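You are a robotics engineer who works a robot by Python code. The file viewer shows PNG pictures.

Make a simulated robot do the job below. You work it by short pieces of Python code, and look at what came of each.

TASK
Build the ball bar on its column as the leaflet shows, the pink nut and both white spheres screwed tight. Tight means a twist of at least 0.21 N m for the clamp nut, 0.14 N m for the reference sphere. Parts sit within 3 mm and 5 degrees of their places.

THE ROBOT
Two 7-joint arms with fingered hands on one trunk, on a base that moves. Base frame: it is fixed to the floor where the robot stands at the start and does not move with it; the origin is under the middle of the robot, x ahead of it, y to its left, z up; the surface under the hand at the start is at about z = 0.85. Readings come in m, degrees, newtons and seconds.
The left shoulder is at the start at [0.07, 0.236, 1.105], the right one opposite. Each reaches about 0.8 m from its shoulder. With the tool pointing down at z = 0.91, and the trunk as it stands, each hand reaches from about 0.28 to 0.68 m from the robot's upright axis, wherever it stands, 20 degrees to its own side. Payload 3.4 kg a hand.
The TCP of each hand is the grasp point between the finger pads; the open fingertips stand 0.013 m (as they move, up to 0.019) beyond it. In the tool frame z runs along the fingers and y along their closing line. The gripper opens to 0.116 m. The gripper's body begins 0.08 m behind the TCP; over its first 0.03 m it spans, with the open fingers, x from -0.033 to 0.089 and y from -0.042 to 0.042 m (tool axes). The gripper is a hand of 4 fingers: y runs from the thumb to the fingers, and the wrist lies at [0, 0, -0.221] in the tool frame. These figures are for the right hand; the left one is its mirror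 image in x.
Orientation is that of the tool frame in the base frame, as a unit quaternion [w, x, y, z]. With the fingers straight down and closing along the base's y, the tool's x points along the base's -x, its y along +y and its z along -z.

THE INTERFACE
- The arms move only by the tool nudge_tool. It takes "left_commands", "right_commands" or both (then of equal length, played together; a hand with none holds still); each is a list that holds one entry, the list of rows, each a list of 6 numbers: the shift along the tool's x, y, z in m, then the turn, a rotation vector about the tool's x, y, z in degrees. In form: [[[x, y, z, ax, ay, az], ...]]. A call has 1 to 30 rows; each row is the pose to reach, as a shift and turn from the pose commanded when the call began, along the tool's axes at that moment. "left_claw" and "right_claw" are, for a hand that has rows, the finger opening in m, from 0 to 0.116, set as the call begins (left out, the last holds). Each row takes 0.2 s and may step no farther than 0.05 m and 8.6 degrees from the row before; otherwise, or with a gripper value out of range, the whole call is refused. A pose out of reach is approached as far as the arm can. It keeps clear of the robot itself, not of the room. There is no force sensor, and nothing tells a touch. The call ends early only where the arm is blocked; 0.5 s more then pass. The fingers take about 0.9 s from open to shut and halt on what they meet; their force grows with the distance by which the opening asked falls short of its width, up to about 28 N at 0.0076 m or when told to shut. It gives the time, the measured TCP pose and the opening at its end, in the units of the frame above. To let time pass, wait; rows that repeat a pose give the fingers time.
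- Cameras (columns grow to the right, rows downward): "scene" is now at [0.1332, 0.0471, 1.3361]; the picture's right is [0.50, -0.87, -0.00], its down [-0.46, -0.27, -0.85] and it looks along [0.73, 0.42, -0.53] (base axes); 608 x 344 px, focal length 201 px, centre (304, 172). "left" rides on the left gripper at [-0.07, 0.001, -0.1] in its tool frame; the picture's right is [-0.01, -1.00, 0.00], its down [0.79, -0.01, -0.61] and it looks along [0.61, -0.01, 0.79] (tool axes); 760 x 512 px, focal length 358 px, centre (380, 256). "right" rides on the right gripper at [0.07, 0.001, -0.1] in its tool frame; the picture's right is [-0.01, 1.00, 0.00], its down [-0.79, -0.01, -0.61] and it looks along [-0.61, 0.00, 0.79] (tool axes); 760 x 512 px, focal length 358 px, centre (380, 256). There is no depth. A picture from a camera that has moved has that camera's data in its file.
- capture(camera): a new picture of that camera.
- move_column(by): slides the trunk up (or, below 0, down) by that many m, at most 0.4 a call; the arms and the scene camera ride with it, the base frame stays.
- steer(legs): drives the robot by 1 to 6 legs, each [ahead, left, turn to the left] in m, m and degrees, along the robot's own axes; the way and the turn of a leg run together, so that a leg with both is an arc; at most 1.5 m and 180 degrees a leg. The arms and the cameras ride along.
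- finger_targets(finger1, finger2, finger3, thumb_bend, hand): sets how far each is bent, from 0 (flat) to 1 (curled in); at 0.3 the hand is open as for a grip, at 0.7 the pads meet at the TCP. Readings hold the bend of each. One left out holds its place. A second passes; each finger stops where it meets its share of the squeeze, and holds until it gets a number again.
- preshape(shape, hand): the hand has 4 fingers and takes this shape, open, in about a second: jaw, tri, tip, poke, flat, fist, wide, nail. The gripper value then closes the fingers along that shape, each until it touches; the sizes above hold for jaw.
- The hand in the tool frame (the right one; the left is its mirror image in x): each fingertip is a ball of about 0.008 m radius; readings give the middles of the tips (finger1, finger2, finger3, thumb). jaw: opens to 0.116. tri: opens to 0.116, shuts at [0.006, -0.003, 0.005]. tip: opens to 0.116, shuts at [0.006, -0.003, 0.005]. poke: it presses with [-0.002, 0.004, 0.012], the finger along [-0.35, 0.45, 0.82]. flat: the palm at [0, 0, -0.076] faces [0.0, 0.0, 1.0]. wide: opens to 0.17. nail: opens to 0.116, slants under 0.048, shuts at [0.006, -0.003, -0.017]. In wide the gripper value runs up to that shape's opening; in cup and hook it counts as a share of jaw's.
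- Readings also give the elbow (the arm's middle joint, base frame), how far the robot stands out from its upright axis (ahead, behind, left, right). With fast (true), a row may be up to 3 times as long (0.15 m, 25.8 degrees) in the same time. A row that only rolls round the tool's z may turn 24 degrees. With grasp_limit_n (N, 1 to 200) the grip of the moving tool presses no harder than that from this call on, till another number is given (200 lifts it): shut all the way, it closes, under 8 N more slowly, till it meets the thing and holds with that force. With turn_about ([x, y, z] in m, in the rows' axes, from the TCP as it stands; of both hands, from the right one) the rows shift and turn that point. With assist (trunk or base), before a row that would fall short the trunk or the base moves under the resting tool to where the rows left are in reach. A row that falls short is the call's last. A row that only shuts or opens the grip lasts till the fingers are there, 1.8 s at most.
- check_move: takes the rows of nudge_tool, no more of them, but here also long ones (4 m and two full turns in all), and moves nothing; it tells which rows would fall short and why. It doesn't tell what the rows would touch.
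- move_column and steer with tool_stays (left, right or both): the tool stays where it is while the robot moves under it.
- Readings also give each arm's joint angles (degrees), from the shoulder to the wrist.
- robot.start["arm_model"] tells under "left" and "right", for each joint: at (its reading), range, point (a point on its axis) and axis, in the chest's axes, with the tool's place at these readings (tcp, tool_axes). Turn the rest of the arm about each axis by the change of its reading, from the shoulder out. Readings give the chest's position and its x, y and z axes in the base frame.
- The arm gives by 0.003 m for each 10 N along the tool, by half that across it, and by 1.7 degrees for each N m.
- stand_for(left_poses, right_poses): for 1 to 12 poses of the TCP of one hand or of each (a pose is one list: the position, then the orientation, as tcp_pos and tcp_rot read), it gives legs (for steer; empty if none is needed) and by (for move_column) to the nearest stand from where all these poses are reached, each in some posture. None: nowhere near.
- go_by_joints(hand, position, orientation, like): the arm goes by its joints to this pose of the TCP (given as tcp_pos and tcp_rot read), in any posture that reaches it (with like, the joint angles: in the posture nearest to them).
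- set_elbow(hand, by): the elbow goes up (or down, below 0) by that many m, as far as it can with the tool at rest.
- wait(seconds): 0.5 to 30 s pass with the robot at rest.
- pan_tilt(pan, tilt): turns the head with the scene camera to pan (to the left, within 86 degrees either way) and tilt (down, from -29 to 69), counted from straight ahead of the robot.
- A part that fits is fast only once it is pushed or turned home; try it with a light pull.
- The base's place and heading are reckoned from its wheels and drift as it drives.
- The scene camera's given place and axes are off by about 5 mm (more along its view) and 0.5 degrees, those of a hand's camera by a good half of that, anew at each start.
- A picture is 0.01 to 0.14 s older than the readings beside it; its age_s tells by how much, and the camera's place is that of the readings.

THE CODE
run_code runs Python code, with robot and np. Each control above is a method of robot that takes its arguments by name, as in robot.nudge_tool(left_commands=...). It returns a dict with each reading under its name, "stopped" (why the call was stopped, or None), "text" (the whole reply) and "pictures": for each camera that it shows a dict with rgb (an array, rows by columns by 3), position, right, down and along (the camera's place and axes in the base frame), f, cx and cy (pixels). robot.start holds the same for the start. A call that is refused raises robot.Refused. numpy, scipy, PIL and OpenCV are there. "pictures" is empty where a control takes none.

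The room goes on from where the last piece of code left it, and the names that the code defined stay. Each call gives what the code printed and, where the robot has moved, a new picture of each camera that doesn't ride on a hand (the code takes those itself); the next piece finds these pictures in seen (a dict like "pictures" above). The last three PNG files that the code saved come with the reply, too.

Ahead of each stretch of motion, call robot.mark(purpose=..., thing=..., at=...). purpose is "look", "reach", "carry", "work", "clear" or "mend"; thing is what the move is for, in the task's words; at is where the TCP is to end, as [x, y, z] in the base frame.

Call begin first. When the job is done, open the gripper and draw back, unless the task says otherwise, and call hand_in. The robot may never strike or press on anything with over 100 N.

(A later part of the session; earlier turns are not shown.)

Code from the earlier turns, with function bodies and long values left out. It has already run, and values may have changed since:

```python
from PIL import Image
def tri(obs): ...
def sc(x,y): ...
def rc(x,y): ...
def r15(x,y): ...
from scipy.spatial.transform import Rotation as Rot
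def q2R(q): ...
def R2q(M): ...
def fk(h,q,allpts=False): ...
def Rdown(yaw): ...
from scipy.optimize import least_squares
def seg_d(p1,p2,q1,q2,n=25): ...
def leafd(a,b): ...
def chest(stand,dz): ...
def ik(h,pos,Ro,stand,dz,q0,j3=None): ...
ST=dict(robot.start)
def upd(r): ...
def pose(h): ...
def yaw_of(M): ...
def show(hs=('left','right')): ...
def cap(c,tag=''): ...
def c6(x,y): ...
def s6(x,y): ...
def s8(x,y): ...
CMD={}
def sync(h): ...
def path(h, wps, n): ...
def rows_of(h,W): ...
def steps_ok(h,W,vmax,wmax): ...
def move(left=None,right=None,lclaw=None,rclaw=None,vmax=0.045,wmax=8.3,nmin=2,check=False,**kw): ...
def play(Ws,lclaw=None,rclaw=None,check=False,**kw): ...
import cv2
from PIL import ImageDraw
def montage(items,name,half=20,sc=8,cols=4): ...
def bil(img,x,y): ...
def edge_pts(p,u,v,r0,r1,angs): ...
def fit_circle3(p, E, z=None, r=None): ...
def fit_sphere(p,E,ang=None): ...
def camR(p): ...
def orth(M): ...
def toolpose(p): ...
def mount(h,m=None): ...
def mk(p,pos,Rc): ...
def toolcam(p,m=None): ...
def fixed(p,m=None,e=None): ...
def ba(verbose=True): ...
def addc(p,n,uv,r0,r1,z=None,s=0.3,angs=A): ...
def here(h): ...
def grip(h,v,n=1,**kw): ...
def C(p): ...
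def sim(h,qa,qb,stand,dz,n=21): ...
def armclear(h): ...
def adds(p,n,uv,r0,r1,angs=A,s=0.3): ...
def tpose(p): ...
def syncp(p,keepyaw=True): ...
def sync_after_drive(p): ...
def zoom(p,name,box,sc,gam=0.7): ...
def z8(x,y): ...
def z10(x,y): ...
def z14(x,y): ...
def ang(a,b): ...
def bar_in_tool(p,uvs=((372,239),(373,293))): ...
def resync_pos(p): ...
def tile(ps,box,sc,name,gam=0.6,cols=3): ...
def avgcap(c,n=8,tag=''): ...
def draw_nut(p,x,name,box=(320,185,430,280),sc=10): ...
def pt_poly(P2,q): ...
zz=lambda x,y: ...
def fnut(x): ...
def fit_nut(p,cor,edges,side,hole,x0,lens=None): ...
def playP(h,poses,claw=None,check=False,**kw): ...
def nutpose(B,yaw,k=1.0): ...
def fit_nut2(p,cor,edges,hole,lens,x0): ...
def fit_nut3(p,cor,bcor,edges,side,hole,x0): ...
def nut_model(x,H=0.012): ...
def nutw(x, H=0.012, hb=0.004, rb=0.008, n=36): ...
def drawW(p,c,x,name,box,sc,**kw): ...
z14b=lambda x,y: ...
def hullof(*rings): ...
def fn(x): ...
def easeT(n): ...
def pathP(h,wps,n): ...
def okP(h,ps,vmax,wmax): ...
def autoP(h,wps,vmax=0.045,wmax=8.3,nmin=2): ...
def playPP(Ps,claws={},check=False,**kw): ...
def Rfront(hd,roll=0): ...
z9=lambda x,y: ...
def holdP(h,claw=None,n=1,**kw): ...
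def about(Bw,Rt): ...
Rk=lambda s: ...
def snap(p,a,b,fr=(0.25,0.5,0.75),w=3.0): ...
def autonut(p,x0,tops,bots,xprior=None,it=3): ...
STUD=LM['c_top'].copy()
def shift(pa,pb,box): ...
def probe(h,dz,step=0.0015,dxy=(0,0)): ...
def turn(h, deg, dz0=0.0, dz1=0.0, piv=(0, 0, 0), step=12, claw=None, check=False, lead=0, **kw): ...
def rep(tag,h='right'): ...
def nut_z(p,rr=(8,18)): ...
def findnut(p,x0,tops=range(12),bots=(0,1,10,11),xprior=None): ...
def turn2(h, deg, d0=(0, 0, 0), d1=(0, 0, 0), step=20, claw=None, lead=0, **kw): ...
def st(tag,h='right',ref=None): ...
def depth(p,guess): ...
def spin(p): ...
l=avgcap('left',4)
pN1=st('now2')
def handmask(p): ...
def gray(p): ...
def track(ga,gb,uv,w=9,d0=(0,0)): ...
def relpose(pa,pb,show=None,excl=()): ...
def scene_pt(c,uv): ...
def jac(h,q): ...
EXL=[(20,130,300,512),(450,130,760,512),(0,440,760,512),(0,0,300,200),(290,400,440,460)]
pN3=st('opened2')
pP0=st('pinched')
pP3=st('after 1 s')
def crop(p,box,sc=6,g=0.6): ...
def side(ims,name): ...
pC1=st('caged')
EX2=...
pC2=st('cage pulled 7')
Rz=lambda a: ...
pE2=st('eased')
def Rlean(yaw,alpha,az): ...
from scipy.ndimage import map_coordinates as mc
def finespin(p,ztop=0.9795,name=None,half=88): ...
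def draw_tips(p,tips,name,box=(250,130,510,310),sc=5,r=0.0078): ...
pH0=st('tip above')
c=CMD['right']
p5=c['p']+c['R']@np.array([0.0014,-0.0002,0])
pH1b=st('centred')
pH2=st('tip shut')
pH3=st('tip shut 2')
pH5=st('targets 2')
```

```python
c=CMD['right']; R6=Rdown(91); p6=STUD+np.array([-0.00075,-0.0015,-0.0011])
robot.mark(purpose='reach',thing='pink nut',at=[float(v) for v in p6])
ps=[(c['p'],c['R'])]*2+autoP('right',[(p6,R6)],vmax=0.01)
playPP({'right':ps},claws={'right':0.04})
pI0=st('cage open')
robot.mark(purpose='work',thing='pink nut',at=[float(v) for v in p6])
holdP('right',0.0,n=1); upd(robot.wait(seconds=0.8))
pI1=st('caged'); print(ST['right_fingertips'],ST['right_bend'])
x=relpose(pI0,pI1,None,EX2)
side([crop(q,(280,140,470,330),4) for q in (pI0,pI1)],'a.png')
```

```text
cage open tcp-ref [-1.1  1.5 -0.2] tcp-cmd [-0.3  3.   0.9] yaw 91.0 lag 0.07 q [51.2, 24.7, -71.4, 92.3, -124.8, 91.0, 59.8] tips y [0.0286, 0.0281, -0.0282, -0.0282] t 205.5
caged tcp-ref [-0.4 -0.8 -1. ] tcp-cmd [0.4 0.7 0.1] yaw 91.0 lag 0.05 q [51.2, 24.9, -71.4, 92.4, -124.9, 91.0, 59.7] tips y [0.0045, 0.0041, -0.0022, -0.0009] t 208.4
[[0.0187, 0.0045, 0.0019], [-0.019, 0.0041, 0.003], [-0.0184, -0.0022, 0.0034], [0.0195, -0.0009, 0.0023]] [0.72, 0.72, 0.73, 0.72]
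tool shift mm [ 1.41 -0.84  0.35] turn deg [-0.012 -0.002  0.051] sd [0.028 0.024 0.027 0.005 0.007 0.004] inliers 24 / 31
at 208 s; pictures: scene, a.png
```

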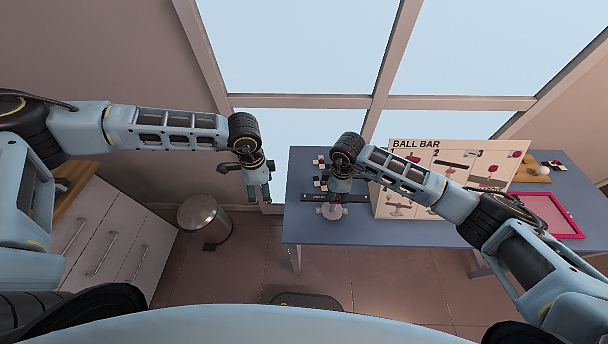

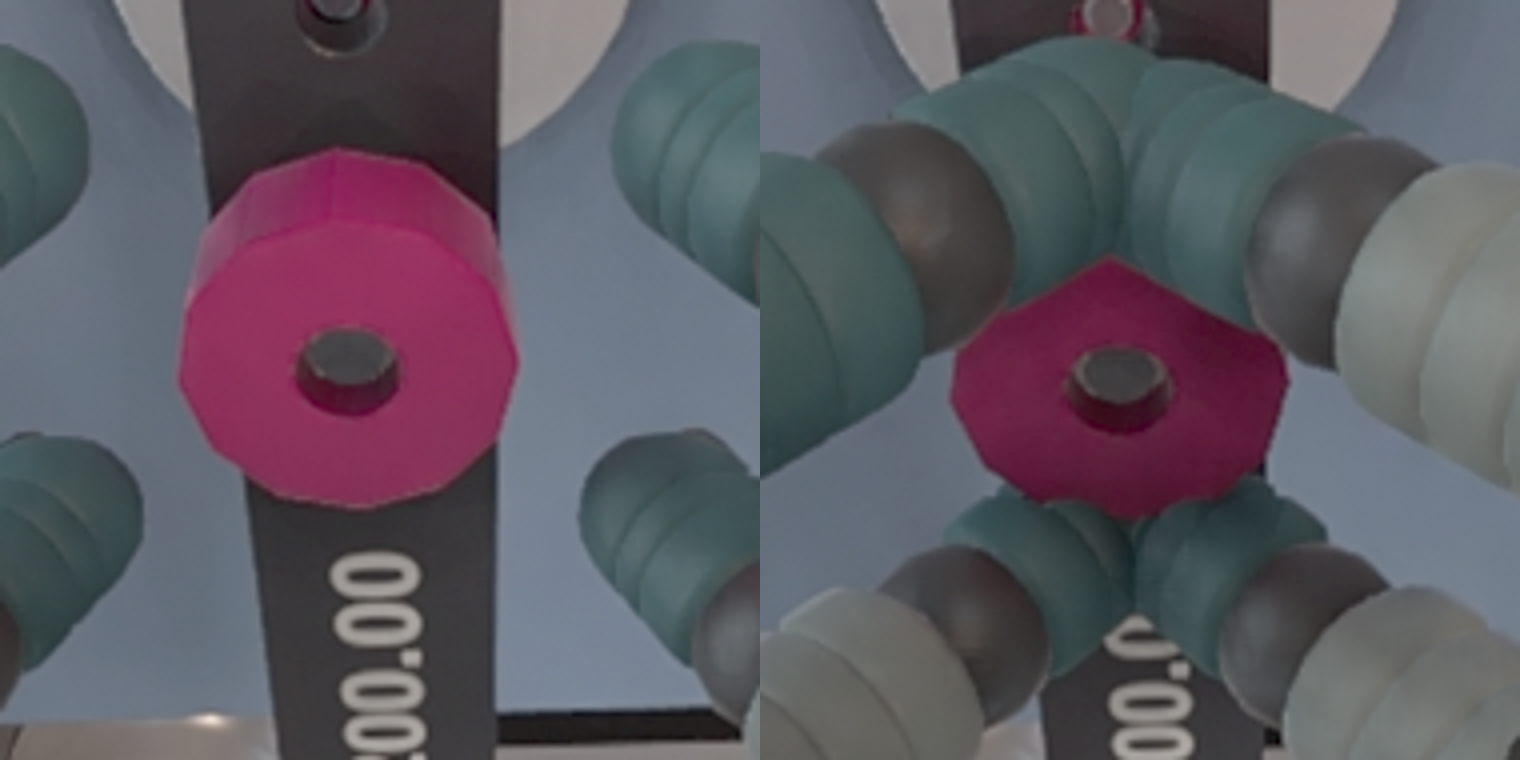

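```python
c=CMD['right']; d=np.array([0.0002,-0.0018,0.0008]); n=8; deg=40
rows=[[*map(float,c['R'].T@(d*min(1,(k+1)/2))),0.,0.,deg*(k+1)/n] for k in range(n)]
r=upd(robot.nudge_tool(right_commands=[rows]))
CMD['right']=dict(p=c['p']+d,R=c['R']@Rz(deg),yaw=c['yaw']-deg)
pJ0=cap('right','nip'); tJ=ST['clock']; tipsJ=ST['right_fingertips']; pJ1=st('nip')
upd(robot.wait(seconds=0.5)); pJ2=st('nip+0.5'); lJ=avgcap('left',4)
robot.mark(purpose='clear',thing='pink nut',at=[float(v) for v in CMD['right']['p']])
holdP('right',0.04,n=3); upd(robot.wait(seconds=0.8)); pJ3=st('open'); lK=avgcap('left',4)
print(tJ,tipsJ,pJ0.get('age_s'))
EX5=[(60,140,700,512),(0,330,760,512)]
for q in (pJ0,pJ1,pJ2): x=relpose(q,pJ3,'a.png',EX5)
xl=relpose(lJ,lK,None,EXL); print('trunk',toolpose(l)[1]@xl[:3],toolpose(l)[1]@xl[3:])
finespin(pJ3)
side([crop(q,(280,140,470,330),4) for q in (pI1,pJ1)],'b.png')
```

```text
nip tcp-ref [-0.5  0.3  0.3] tcp-cmd [0.1 3.6 0.6] yaw 51.0 lag -0.00 q [46.7, 23.2, -65.5, 92.2, -129.0, 94.5, 97.1] tips y [0.0035, 0.0042, -0.0008, -0.0022] t 210.7
nip+0.5 tcp-ref [-0.5  0.3  0.3] tcp-cmd [0.  3.6 0.6] yaw 51.0 lag 0.02 q [46.7, 23.2, -65.5, 92.2, -129.0, 94.5, 97.1] tips y [0.0035, 0.0042, -0.0008, -0.0022] t 211.2
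open tcp-ref [-0.2 -1.3  0.3] tcp-cmd [0.4 2.  0.6] yaw 51.0 lag -0.11 q [46.7, 23.3, -65.4, 92.2, -129.0, 94.5, 97.1] tips y [0.028, 0.0283, -0.0284, -0.0278] t 213.3
210.7 [[0.0199, 0.0035, 0.0001], [-0.0188, 0.0042, 0.0029], [-0.0196, -0.0008, 0.0023], [0.0204, -0.0022, 0.0017]] 0.035
tool shift mm [ 0.63 -0.72  0.07] turn deg [-0.047  0.044  0.131] sd [0.072 0.042 0.048 0.016 0.032 0.006] inliers 20 / 40
tool shift mm [ 0.68 -0.7   0.08] turn deg [-0.044  0.019  0.137] sd [0.056 0.043 0.04  0.014 0.022 0.006] inliers 19 / 40
tool shift mm [ 0.99 -1.   -0.07] turn deg [-0.124 -0.138  0.171] sd [0.1   0.065 0.061 0.028 0.047 0.008] inliers 18 / 37
tool shift mm [ 0.22  0.08 -0.06] turn deg [ 0.004 -0.008 -0.001] sd [0.072 0.034 0.056 0.003 0.005 0.007] inliers 45 / 57
trunk [-0.0365 -0.2274  0.0623] [ 0.0084 -0.0029  0.0007]
open vertex at 4.42 deg amp 0.181 res 0.040 ctr [-1.2 -1.5]
at 213 s; pictures: scene, a.png, b.png
```

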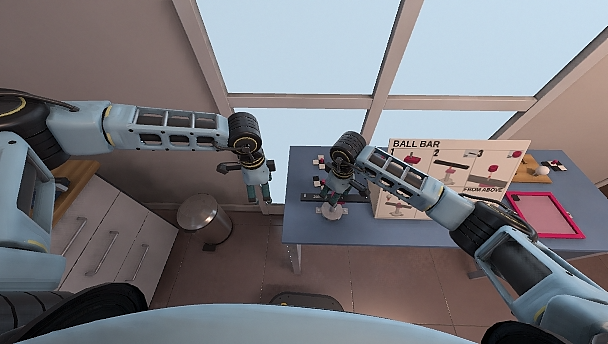

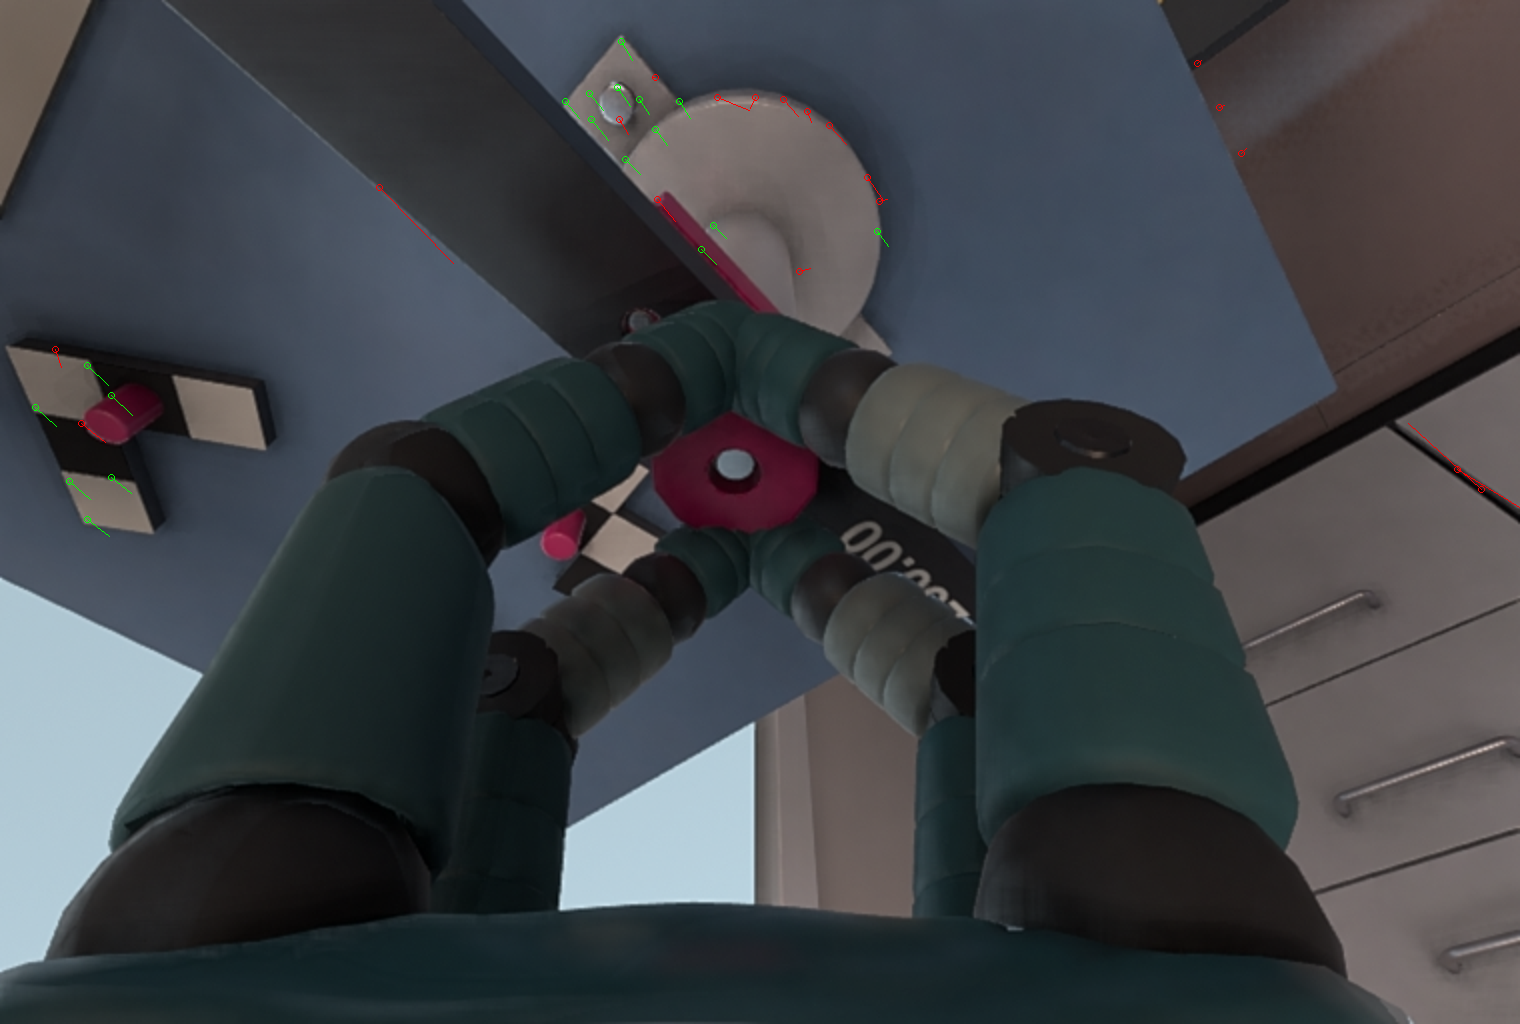

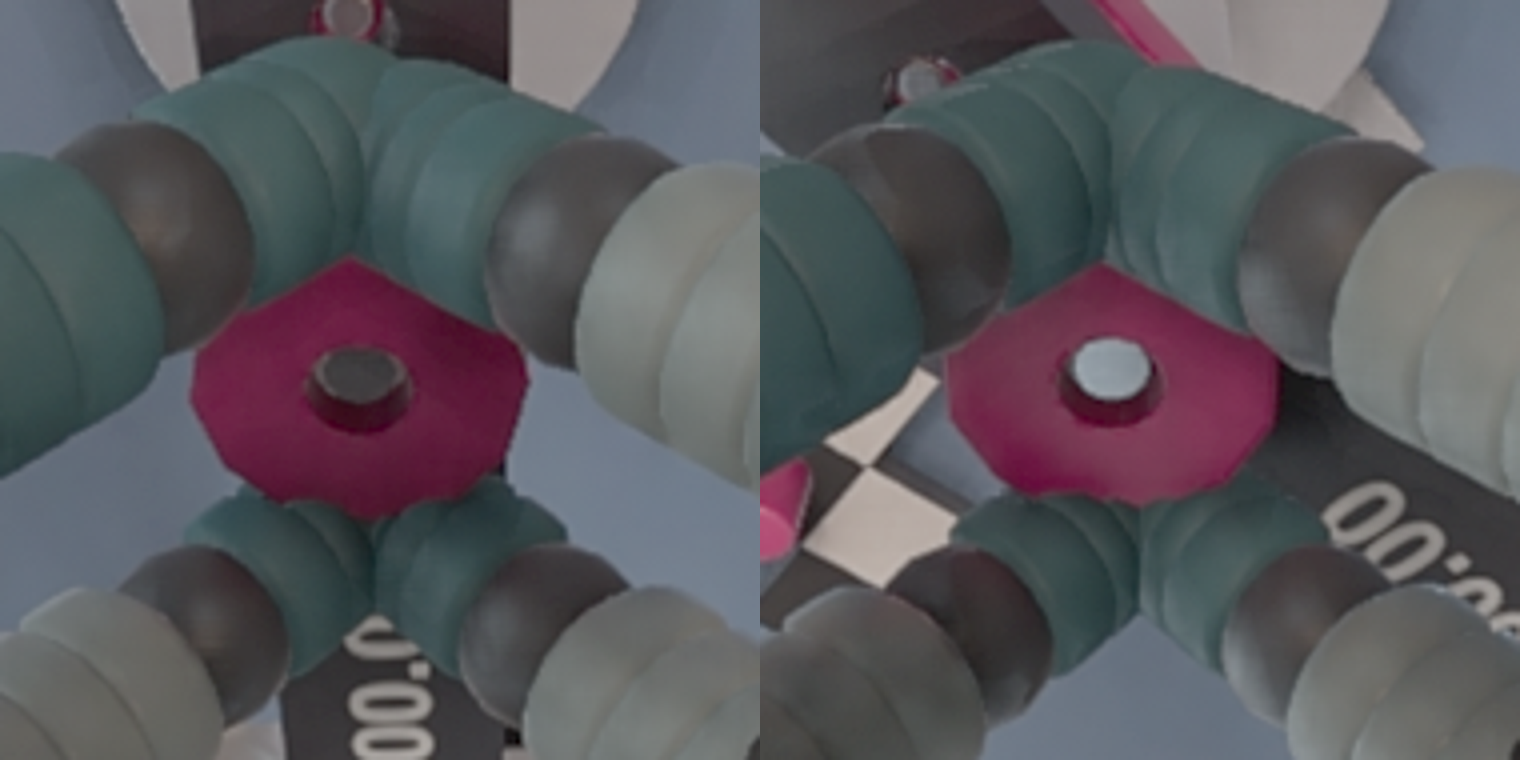

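```python
x=relpose(pJ1,pJ2,None,EX5)
xx=autonut(pJ3,[0,0,-2,0,0,-14],tops=list(range(12)),bots=[0,11]); cam=toolcam(pJ3)['position']*1000; nut=cam+(xx[:3]-cam)*1.02; print(nut)
c=CMD['right']; N_=c['p']+c['R']@(nut/1000)      # nut's top centre in commanded terms
R7=Rdown(50); p7=N_+np.array([0,0,-0.0058])-R7@np.array([0.0189,0.0005,0.004])
print((p7-c['p'])*1000)
robot.mark(purpose='reach',thing='pink nut',at=[float(v) for v in p7])
playPP({'right':autoP('right',[(p7,R7)],vmax=0.01)})
pK0=st('on flats, open')
xx=autonut(pK0,[19.8,0.5,-3.5,0,0,-15],tops=list(range(12)),bots=[0,11]); print(cam+(xx[:3]-cam)*1.02)
crop(pK0,(230,80,530,330),4).save('a.png')
```

```text
tool shift mm [-0.04  0.09  0.04] turn deg [ 0.001  0.021 -0.038] sd [0.041 0.027 0.027 0.01  0.018 0.004] inliers 31 / 41
[  0.39   0.66  -2.12  -0.87  -0.2  -15.78] 42.1 [0.2 0.1 0.3 0.7 0.6 1.5]
[-0.9323  0.5825 -0.1864]
[12.6657 15.248  -1.6136]
on flats, open tcp-ref [11.5 15.2 -1.6] tcp-cmd [-0.7  3.3  0.3] yaw 50.0 lag -0.02 q [48.1, 19.3, -65.9, 87.1, -129.6, 93.9, 97.2] tips y [0.028, 0.0283, -0.0284, -0.0278] t 214.2
[ 20.33  -0.6   -3.5   -1.45  -0.48 -15.81] 25.6 [0.1 0.  0.2 0.7 0.4 1.1]
[19.4113 -0.7026 -1.595 ]
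at 214 s; pictures: scene, a.png
```

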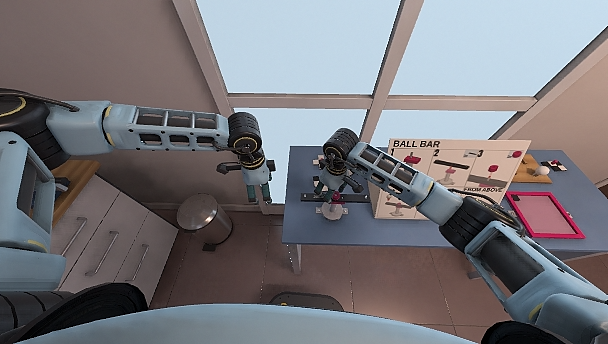

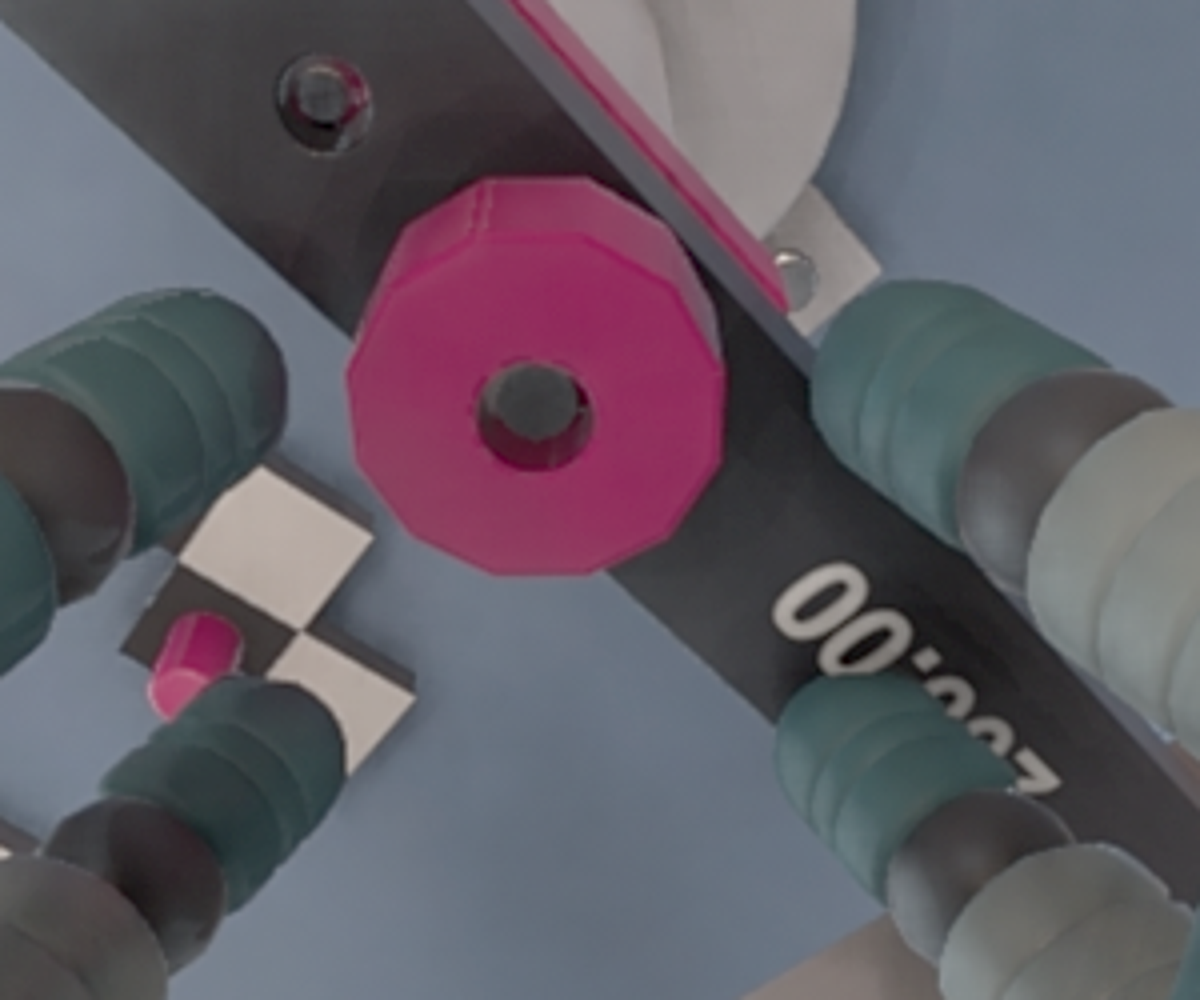

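```python
c=CMD['right']; p8=c['p']+c['R']@np.array([0.0004,-0.0005,-0.0007])
robot.mark(purpose='work',thing='pink nut',at=[float(v) for v in p8])
playPP({'right':[(p8,c['R'])]}); pK1=st('ref open')
holdP('right',0.0,n=1); upd(robot.wait(seconds=1.2))
pK2=st('shut'); print(ST['right_fingertips'],ST['right_bend'])
EX6=[(60,150,700,512),(0,330,760,512),(250,120,520,260)]
x=relpose(pK1,pK2,'a.png',EX6)
PIV2=(0.019,0,0)
turn('right',4,piv=PIV2,step=2.5); upd(robot.wait(seconds=0.5))
pK3=st('4 deg'); print(ST['right_fingertips'])
x=relpose(pK2,pK3,'b.png',EX6); print('commanded',np.round(np.array(PIV2)*1000-Rz(4)@np.array(PIV2)*1000,2))
side([crop(q,(230,80,530,330),3) for q in (pK2,pK3)],'c.png')
```

```text
ref open tcp-ref [11.9 14.8 -1.3] tcp-cmd [-0.4  3.5 -0.1] yaw 50.0 lag -0.03 q [48.1, 19.4, -65.9, 87.3, -129.7, 93.9, 97.3] tips y [0.028, 0.0283, -0.0284, -0.0278] t 214.8
shut tcp-ref [14.6 16.9 -0.8] tcp-cmd [2.4 5.6 0.4] yaw 50.0 lag 0.08 q [48.1, 19.3, -65.9, 87.2, -129.7, 93.6, 97.3] tips y [0.0173, 0.0052, -0.0057, -0.0179] t 217.4
[[0.0192, 0.0173, 0.004], [-0.0188, 0.0052, 0.0037], [-0.0193, -0.0057, 0.0043], [0.0175, -0.0179, 0.0024]] [0.64, 0.72, 0.72, 0.61]
tool shift mm [-3.77  0.02  0.32] turn deg [-0.08  -0.236 -0.027] sd [0.048 0.032 0.032 0.01  0.016 0.009] inliers 11 / 32
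4 deg tcp-ref [15.3 16.7 -1.3] tcp-cmd [ 2.   6.3 -0.1] yaw 46.0 lag 0.18 q [47.8, 19.2, -65.1, 86.9, -130.0, 93.8, 100.5] tips y [0.0158, 0.0052, -0.0057, -0.0179] t 218.9
[[0.019, 0.0158, 0.0034], [-0.0188, 0.0052, 0.0037], [-0.0193, -0.0057, 0.0043], [0.0175, -0.0179, 0.0024]]
tool shift mm [-0.94 -1.79  1.6 ] turn deg [-0.424  0.128  3.41 ] sd [0.041 0.023 0.131 0.018 0.017 0.031] inliers 1 / 30
commanded [ 0.05 -1.33  0.  ]
at 219 s; pictures: scene, a.png, b.png, c.png
```

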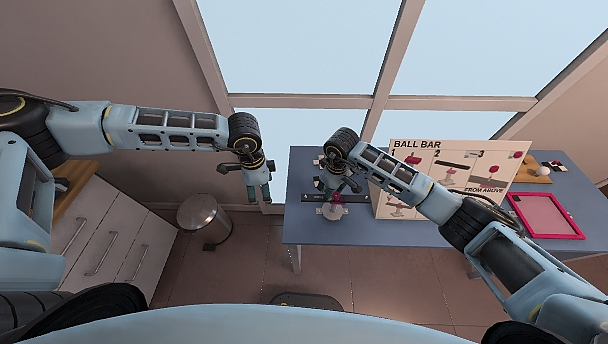

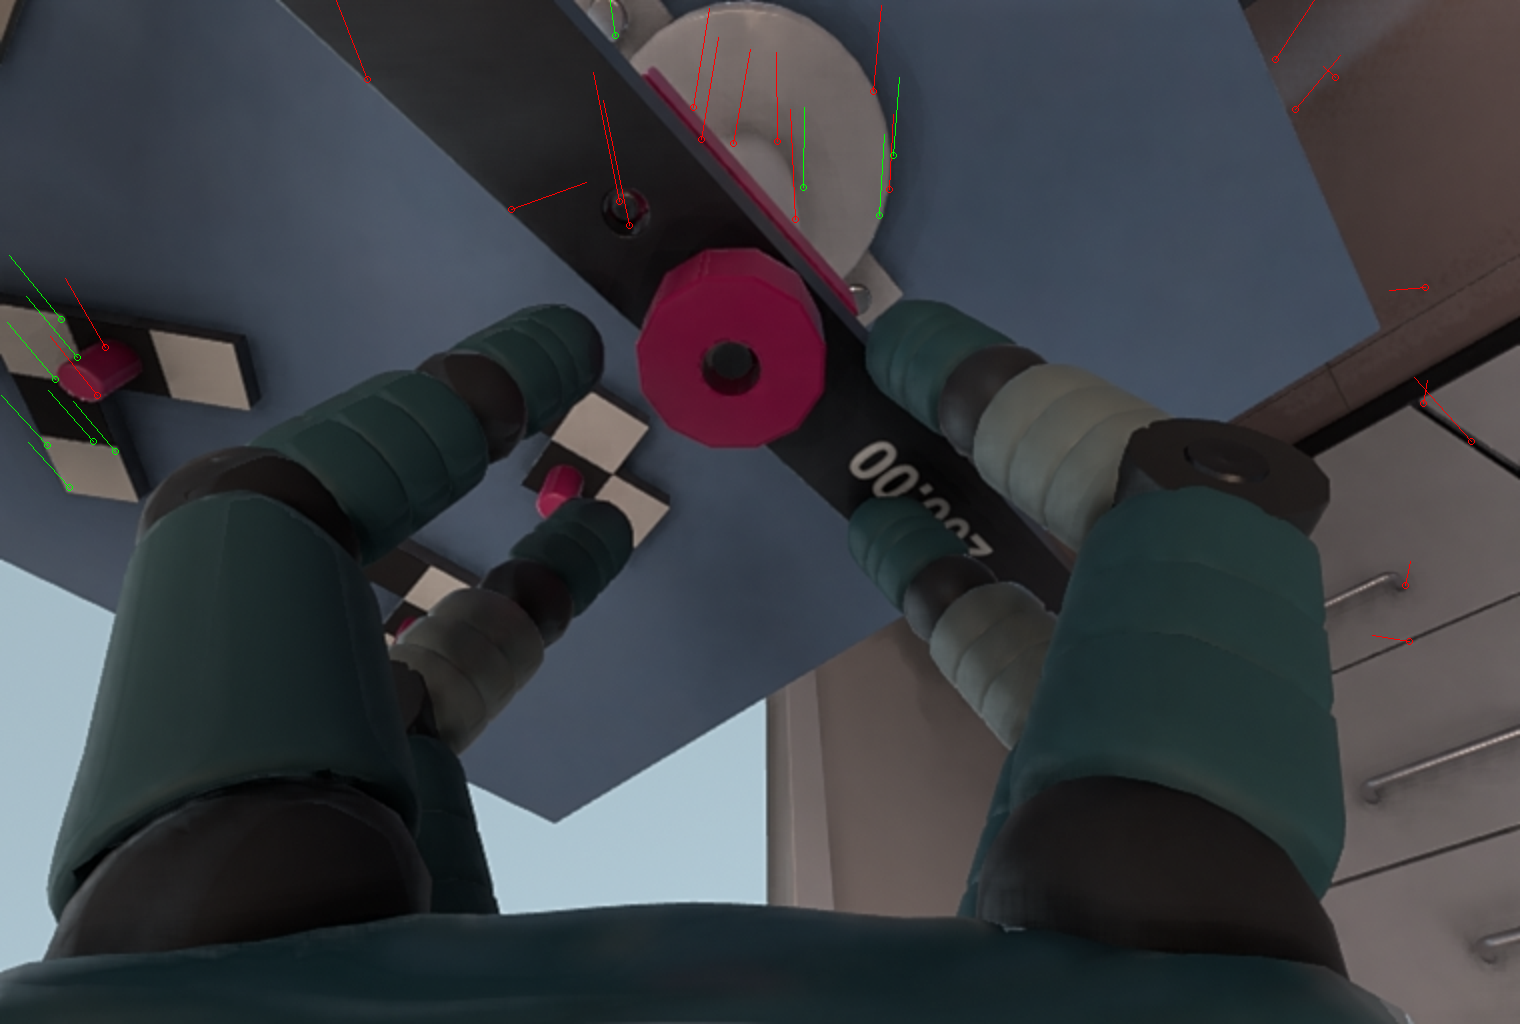

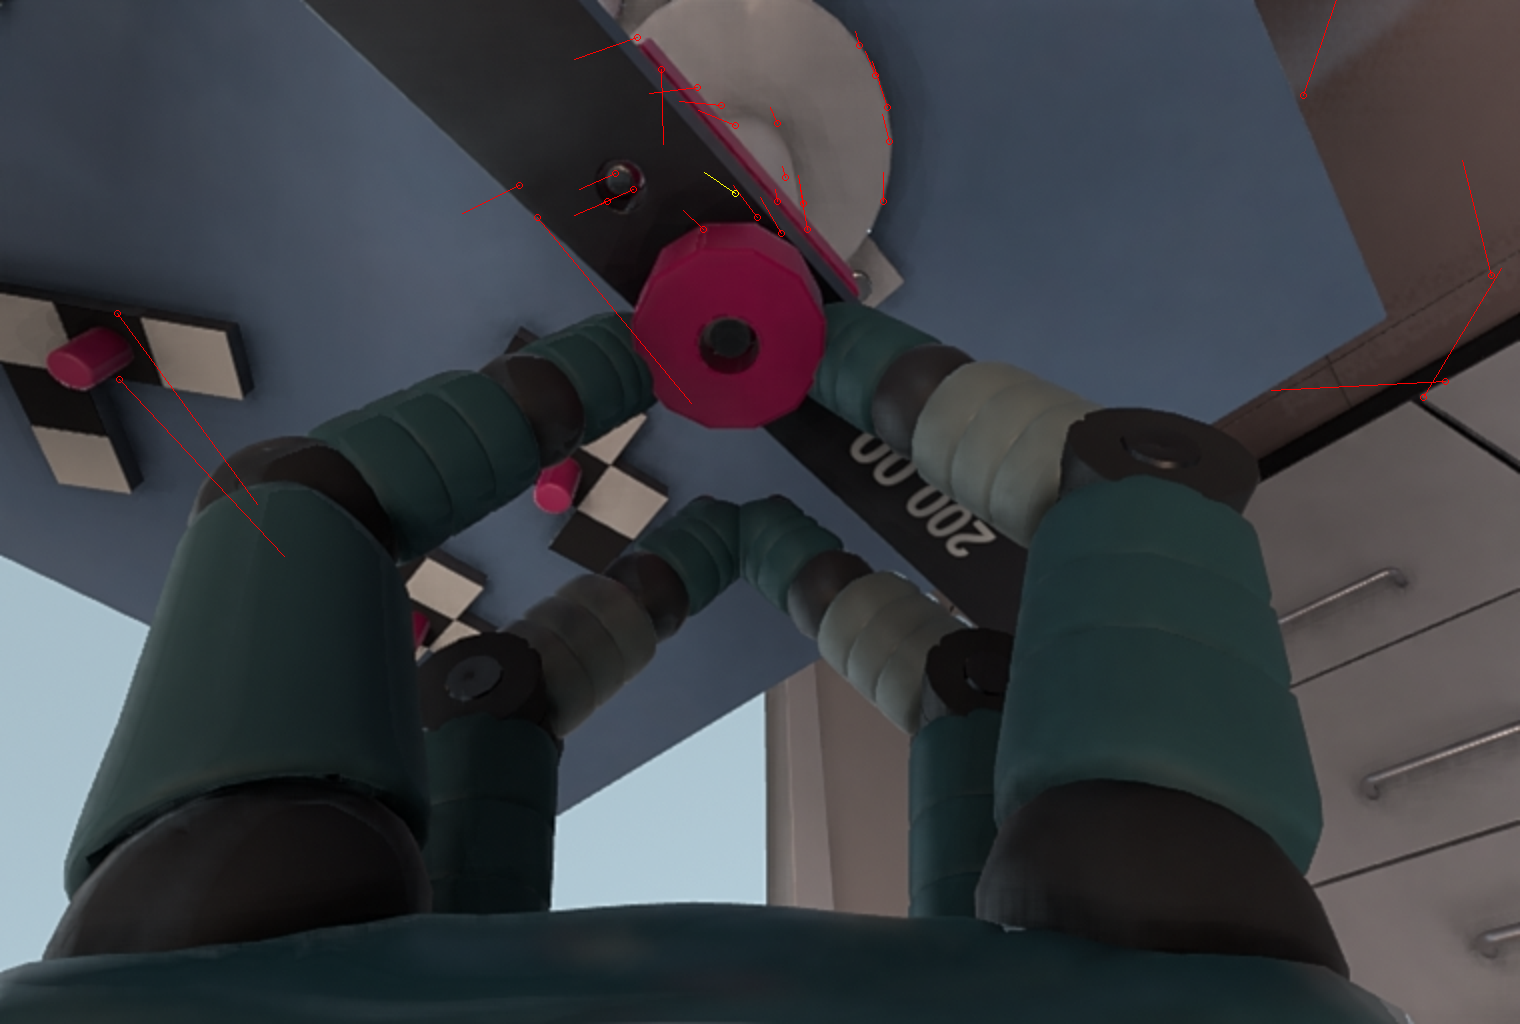

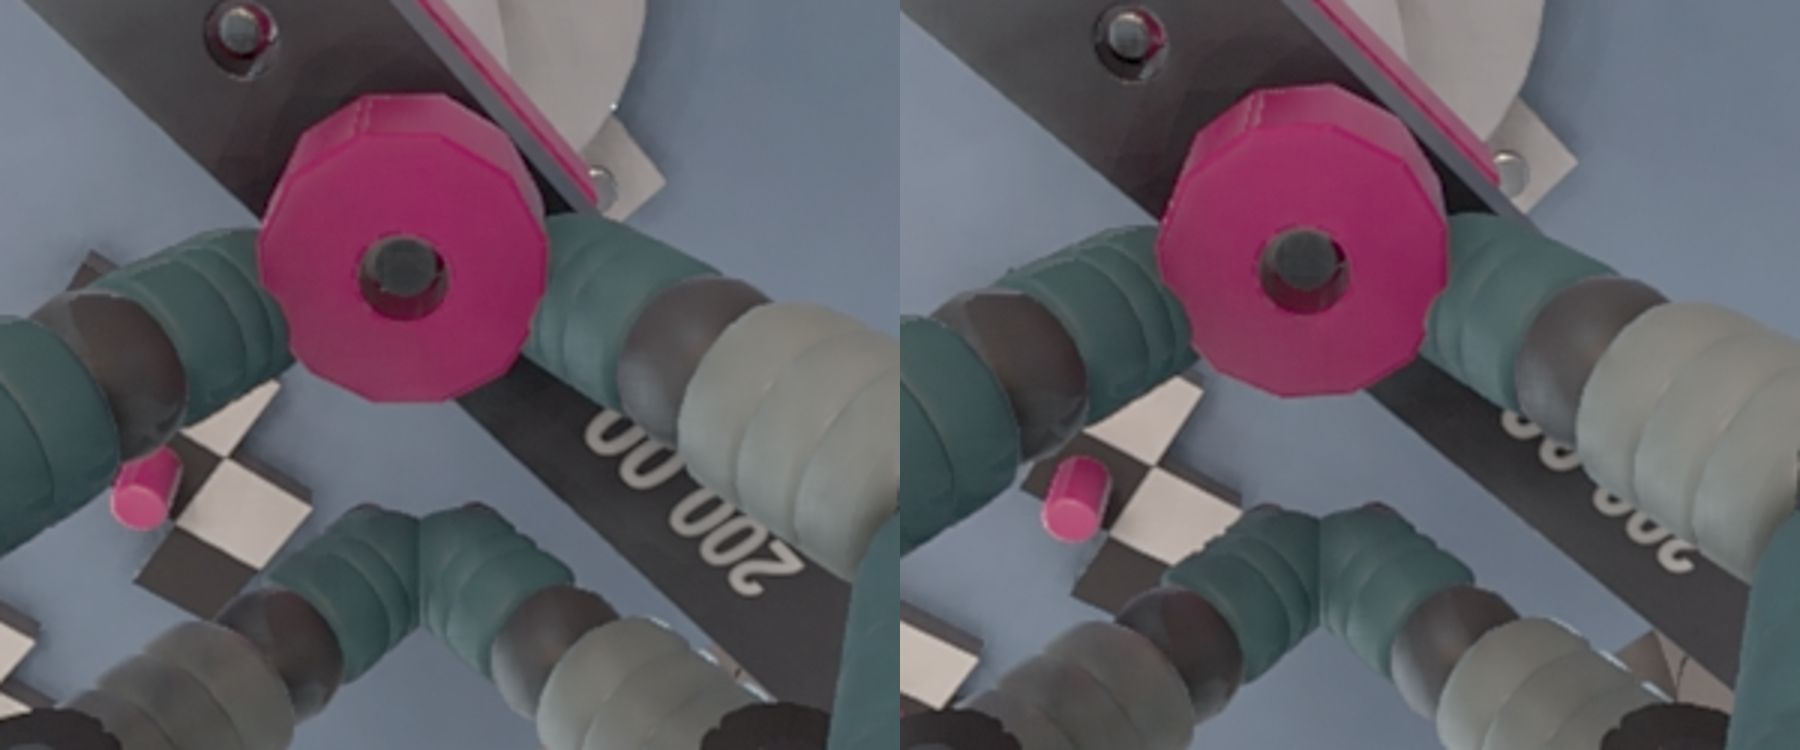

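```python
from scipy.ndimage import spline_filter
def hmask2(p,poly):
    m=np.zeros((512,760),np.uint8)
    for P_ in poly: cv2.fillPoly(m,[np.array(P_,np.int32)],1)
    return m>0
HAND=[[(40,512),(40,400),(75,235),(120,212),(215,170),(280,145),(345,140),(410,140),(470,145),(540,185),(610,195),(672,230),(680,440),(760,490),(760,512)],[(0,480),(40,440),(40,512),(0,512)]]
def relpose2(pa,pb,show=None,poly=HAND,keep=(),x0=None,quiet=False):
    ga=cv2.GaussianBlur(gray(pa),(0,0),1.0); gb=spline_filter(cv2.GaussianBlur(gray(pb),(0,0),1.0),3)
    bad=cv2.dilate(hmask2(pa,poly).astype(np.uint8),np.ones((19,19)))>0
    for x0_,y0,x1,y1 in keep: bad[y0:y1,x0_:x1]=False
    m=~bad; m[:10]=m[-10:]=False; m[:,:10]=m[:,-10:]=False
    gx=cv2.Sobel(ga,cv2.CV_32F,1,0)/8; gy=cv2.Sobel(ga,cv2.CV_32F,0,1)/8; G=np.hypot(gx,gy)*m
    P=[]
    for y in range(0,512,14):
        for x in range(0,760,14):
            b=G[y:y+14,x:x+14]; j,i=np.unravel_index(b.argmax(),b.shape)
            if b[j,i]>2.5: P.append((x+i,y+j))
    c=fixed(pa); tp,Rt=toolpose(pa); t,Rm=mount(pa['cam'],None); tb,Rb=toolpose(pb)
    x=np.r_[Rt.T@(tb-tp)*1000,np.degrees(Rot.from_matrix(Rt.T@Rb).as_rotvec())] if x0 is None else np.array(x0,float)
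    def camx(x):
        R2=Rt@Rot.from_rotvec(np.radians(x[3:])).as_matrix(); return mk(pa,tp+Rt@x[:3]/1000+R2@t,R2@Rm)
    def pj(cc,X): d=X-cc['position']; a=d@cc['along']; return np.stack([cc['cx']+cc['f']*(d@cc['right'])/a,cc['cy']+cc['f']*(d@cc['down'])/a],-1)
    w=6; yy,xx=np.mgrid[-w:w+1,-w:w+1]
    for it in range(3):
        cb=camx(x); F=[]
        for u,v in P:
            X,k=scene_pt(c,np.array([u+.5,v+.5])); D=c['along']+((xx+u+.5-c['cx'])/c['f'])[...,None]*c['right']+((yy+v+.5-c['cy'])/c['f'])[...,None]*c['down']
            XX=c['position']+D*((X-c['position'])@c['along']) if k=='far' else c['position']+D*((X[2]-c['position'][2])/D[...,2])[...,None]
            U=pj(cb,XX)-0.5
            if U.min()<3 or U[...,0].max()>756 or U[...,1].max()>508 or bad[int(U[w,w,1]),int(U[w,w,0])]: continue
            A_=ga[v-w:v+w+1,u-w:u+w+1]; J=np.c_[gx[v-w:v+w+1,u-w:u+w+1].ravel(),gy[v-w:v+w+1,u-w:u+w+1].ravel(),np.ones(A_.size),A_.ravel()-A_.mean()]
            H=J.T@J; Ji=np.linalg.inv(H+np.diag([30,30,0,0]))@J.T; d=np.zeros(2)
            for i in range(12):
                e=(A_-mc(gb,[U[...,1]+d[1],U[...,0]+d[0]],order=3,prefilter=False)).ravel(); s=Ji@e; d+=s[:2]
                if np.abs(s[:2]).max()<0.004: break
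            if np.linalg.norm(d)>5: continue
            Cv=np.linalg.inv(H)[:2,:2]*max((e-J@s).var(),0.2)*10; ev,V=np.linalg.eigh(Cv)
            if ev[1]>12*ev[0]: ev[1]=25
            Cv=V@np.diag(ev)@V.T+np.eye(2)*0.05**2
            e1=pj(cb,c['position']+(X-c['position'])*{'far':0.6,'table':0.93,'bar':0.96}[k])-pj(cb,X); Cv=Cv+np.outer(e1,e1)
            F.append((X,U[w,w]+0.5+d,np.linalg.cholesky(np.linalg.inv(Cv)).T,k,(u,v)))
        XS=np.array([f[0] for f in F]); US=np.array([f[1] for f in F]); WS=np.array([f[2] for f in F])
        f=lambda x:np.einsum('nij,nj->ni',WS,pj(camx(x),XS)-US).ravel()
        s=least_squares(f,x,loss='soft_l1',x_scale=[1,1,1,.1,.1,.1]); s=least_squares(f,s.x,loss='cauchy',f_scale=1.5,x_scale=[1,1,1,.1,.1,.1]); x=s.x
    sd=np.sqrt(np.diag(np.linalg.inv(s.jac.T@s.jac))); r=np.linalg.norm(f(x).reshape(-1,2),axis=1)
    if not quiet: print(pa['tag'],'->',pb['tag'],'shift',np.round(x[:3],2),'turn',np.round(x[3:],3),'sd',np.round(sd,3),(r<2.5).sum(),'/',len(r))
    if show:
        im=Image.fromarray(pa['rgb']).resize((1520,1024)); dr=ImageDraw.Draw(im)
        for ff,e in zip(F,r):
            a=np.array(ff[4])*2; dr.ellipse([*(a-3),*(a+3)],outline={'bar':'yellow','table':'lime','far':'cyan'}[ff[3]] if e<2.5 else 'red')
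        im.save(show)
    return x
for a,b in [(pK1,pK2),(pK2,pK3),(pK1,pK3),(pJ0,pJ3),(pJ1,pJ3),(pJ2,pJ3),(pJ1,pJ2),(pN1,pN3),(pH1b,pH3),(pH1b,pH5),(pC1,pC2),(pP0,pP3)]: relpose2(a,b,'a.png' if a is pK2 else None)
```

```text
ref open -> shut shift [-3.75  0.15  0.48] turn [-0.036 -0.215 -0.031] sd [0.028 0.021 0.035 0.004 0.006 0.009] 186 / 214
shut -> 4 deg shift [-0.66 -1.67 -0.07] turn [-0.195 -0.009  3.86 ] sd [0.017 0.021 0.034 0.005 0.007 0.006] 154 / 188
ref open -> 4 deg shift [-4.41 -1.54  0.38] turn [-0.247 -0.23   3.836] sd [0.037 0.028 0.032 0.006 0.009 0.01 ] 157 / 177
nip -> open shift [ 0.64 -0.63  0.22] turn [-0.011  0.041  0.128] sd [0.015 0.013 0.013 0.002 0.004 0.003] 220 / 239
nip -> open shift [ 0.63 -0.63  0.22] turn [-0.011  0.042  0.129] sd [0.015 0.014 0.013 0.002 0.004 0.004] 217 / 237
nip+0.5 -> open shift [ 0.65 -0.71  0.21] turn [-0.006  0.031  0.164] sd [0.015 0.013 0.013 0.002 0.003 0.004] 219 / 245
nip -> nip+0.5 shift [-0.01  0.07  0.02] turn [-0.007  0.009 -0.036] sd [0.007 0.006 0.008 0.001 0.002 0.002] 258 / 259
now2 -> opened2 shift [-6.    0.28 -1.32] turn [ 0.041 -0.312 -0.085] sd [0.074 0.014 0.02  0.004 0.012 0.012] 193 / 203
centred -> tip shut 2 shift [-0.07 -0.69  0.73] turn [-0.078 -0.053  0.208] sd [0.012 0.006 0.016 0.003 0.003 0.002] 261 / 297
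centred -> targets 2 shift [ 0.15 -2.13 -2.17] turn [0.588 0.165 0.004] sd [0.015 0.011 0.022 0.003 0.004 0.003] 255 / 290
caged -> cage pulled 7 shift [-0.05 -0.09 -2.8 ] turn [-0.1    0.031  0.004] sd [0.024 0.007 0.028 0.005 0.005 0.004] 247 / 284
pinched -> after 1 s shift [ 4.82 -0.38 -3.83] turn [-0.049  0.437 -0.098] sd [0.081 0.01  0.045 0.005 0.013 0.011] 201 / 227
at 219 s; pictures: a.png
```

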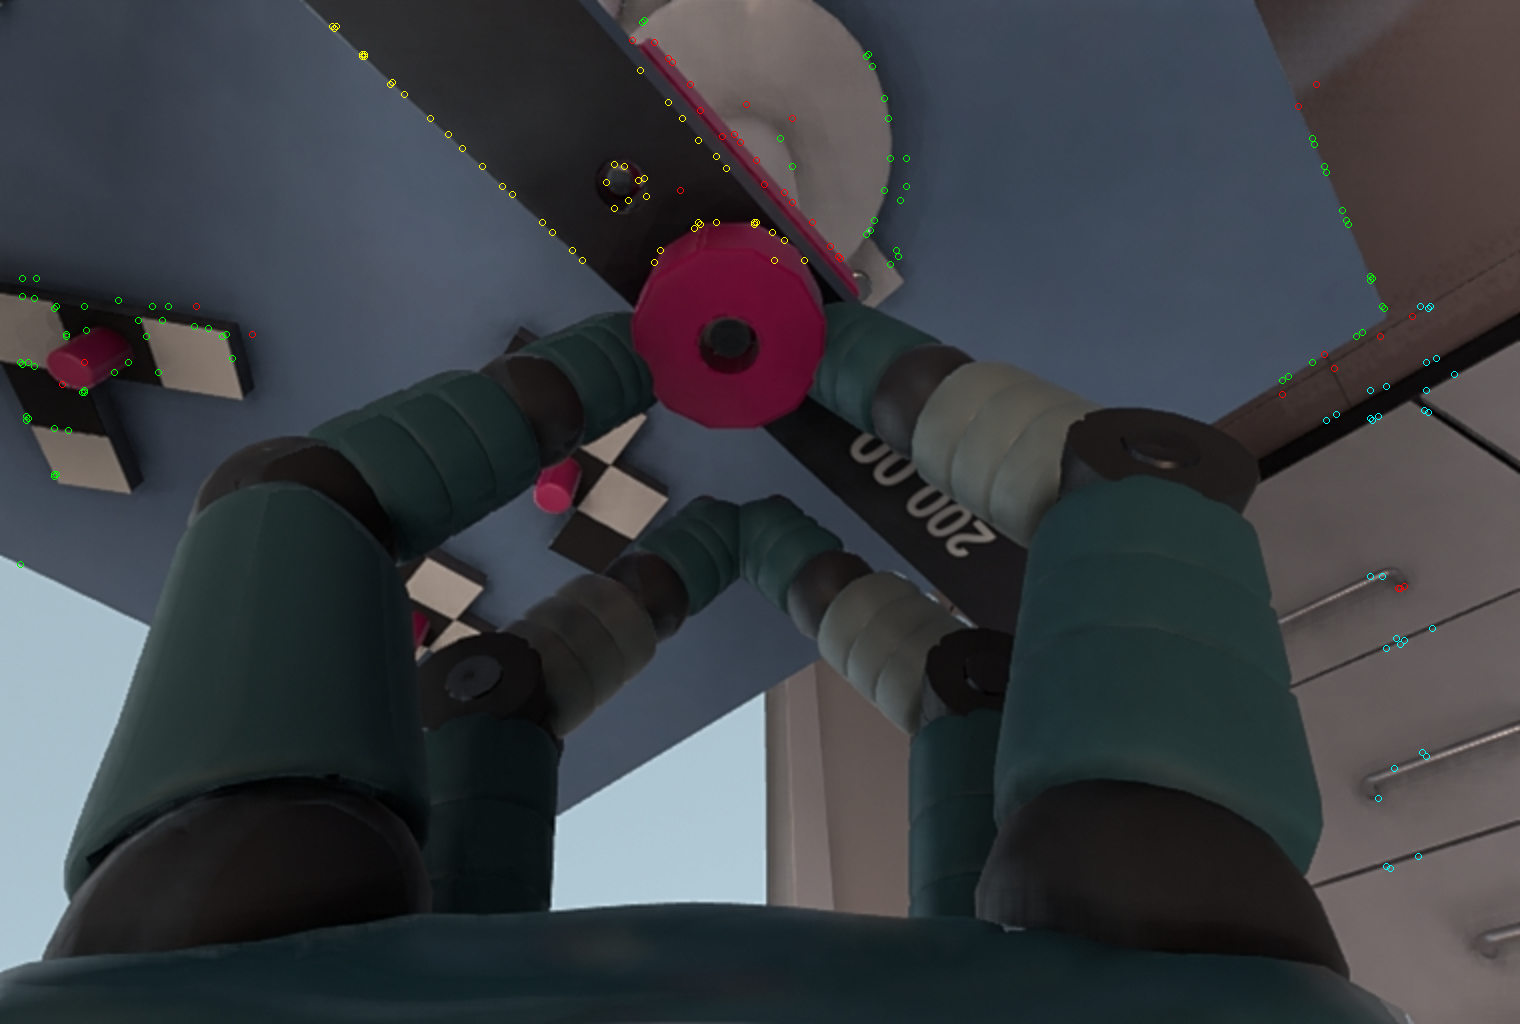

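```python
show(('right',))
print(robot.nudge_tool.__doc__)
print([m for m in dir(robot) if not m.startswith('_')])
```

```text
right [0.5443 0.7941 0.9749] yaw 46.3 z [ 0.0039  0.006  -1.    ] gap 0.0158 q [47.8, 19.2, -65.1, 86.9, -130.0, 93.8, 100.5] elb [0.3543, 0.5457, 1.1949]
base [0.0769, 0.8496, -0.3] chest [0.0852, 0.8536, 1.3636] t 218.9
None
['Refused', 'start']
at 219 s; pictures: none, as the robot has not moved
```

```python
def grid(p,box,sc,name,step=20):
    im=crop(p,box,sc); d=ImageDraw.Draw(im)
    for u in range((box[0]//step+1)*step,box[2],step): d.line([((u-box[0])*sc,0),((u-box[0])*sc,8)],fill='yellow'); d.text(((u-box[0])*sc-8,10),str(u),fill='yellow')
    for v in range((box[1]//step+1)*step,box[3],step): d.line([(0,(v-box[1])*sc),(8,(v-box[1])*sc)],fill='yellow'); d.text((10,(v-box[1])*sc-5),str(v),fill='yellow')
    im.save(name)
grid(pC1,(350,130,720,470),4,'a.png'); grid(pE2,(280,130,720,470),3,'b.png'); grid(pH0,(480,120,740,470),4,'c.png')
```

```text
at 219 s; pictures: a.png, b.png, c.png
```

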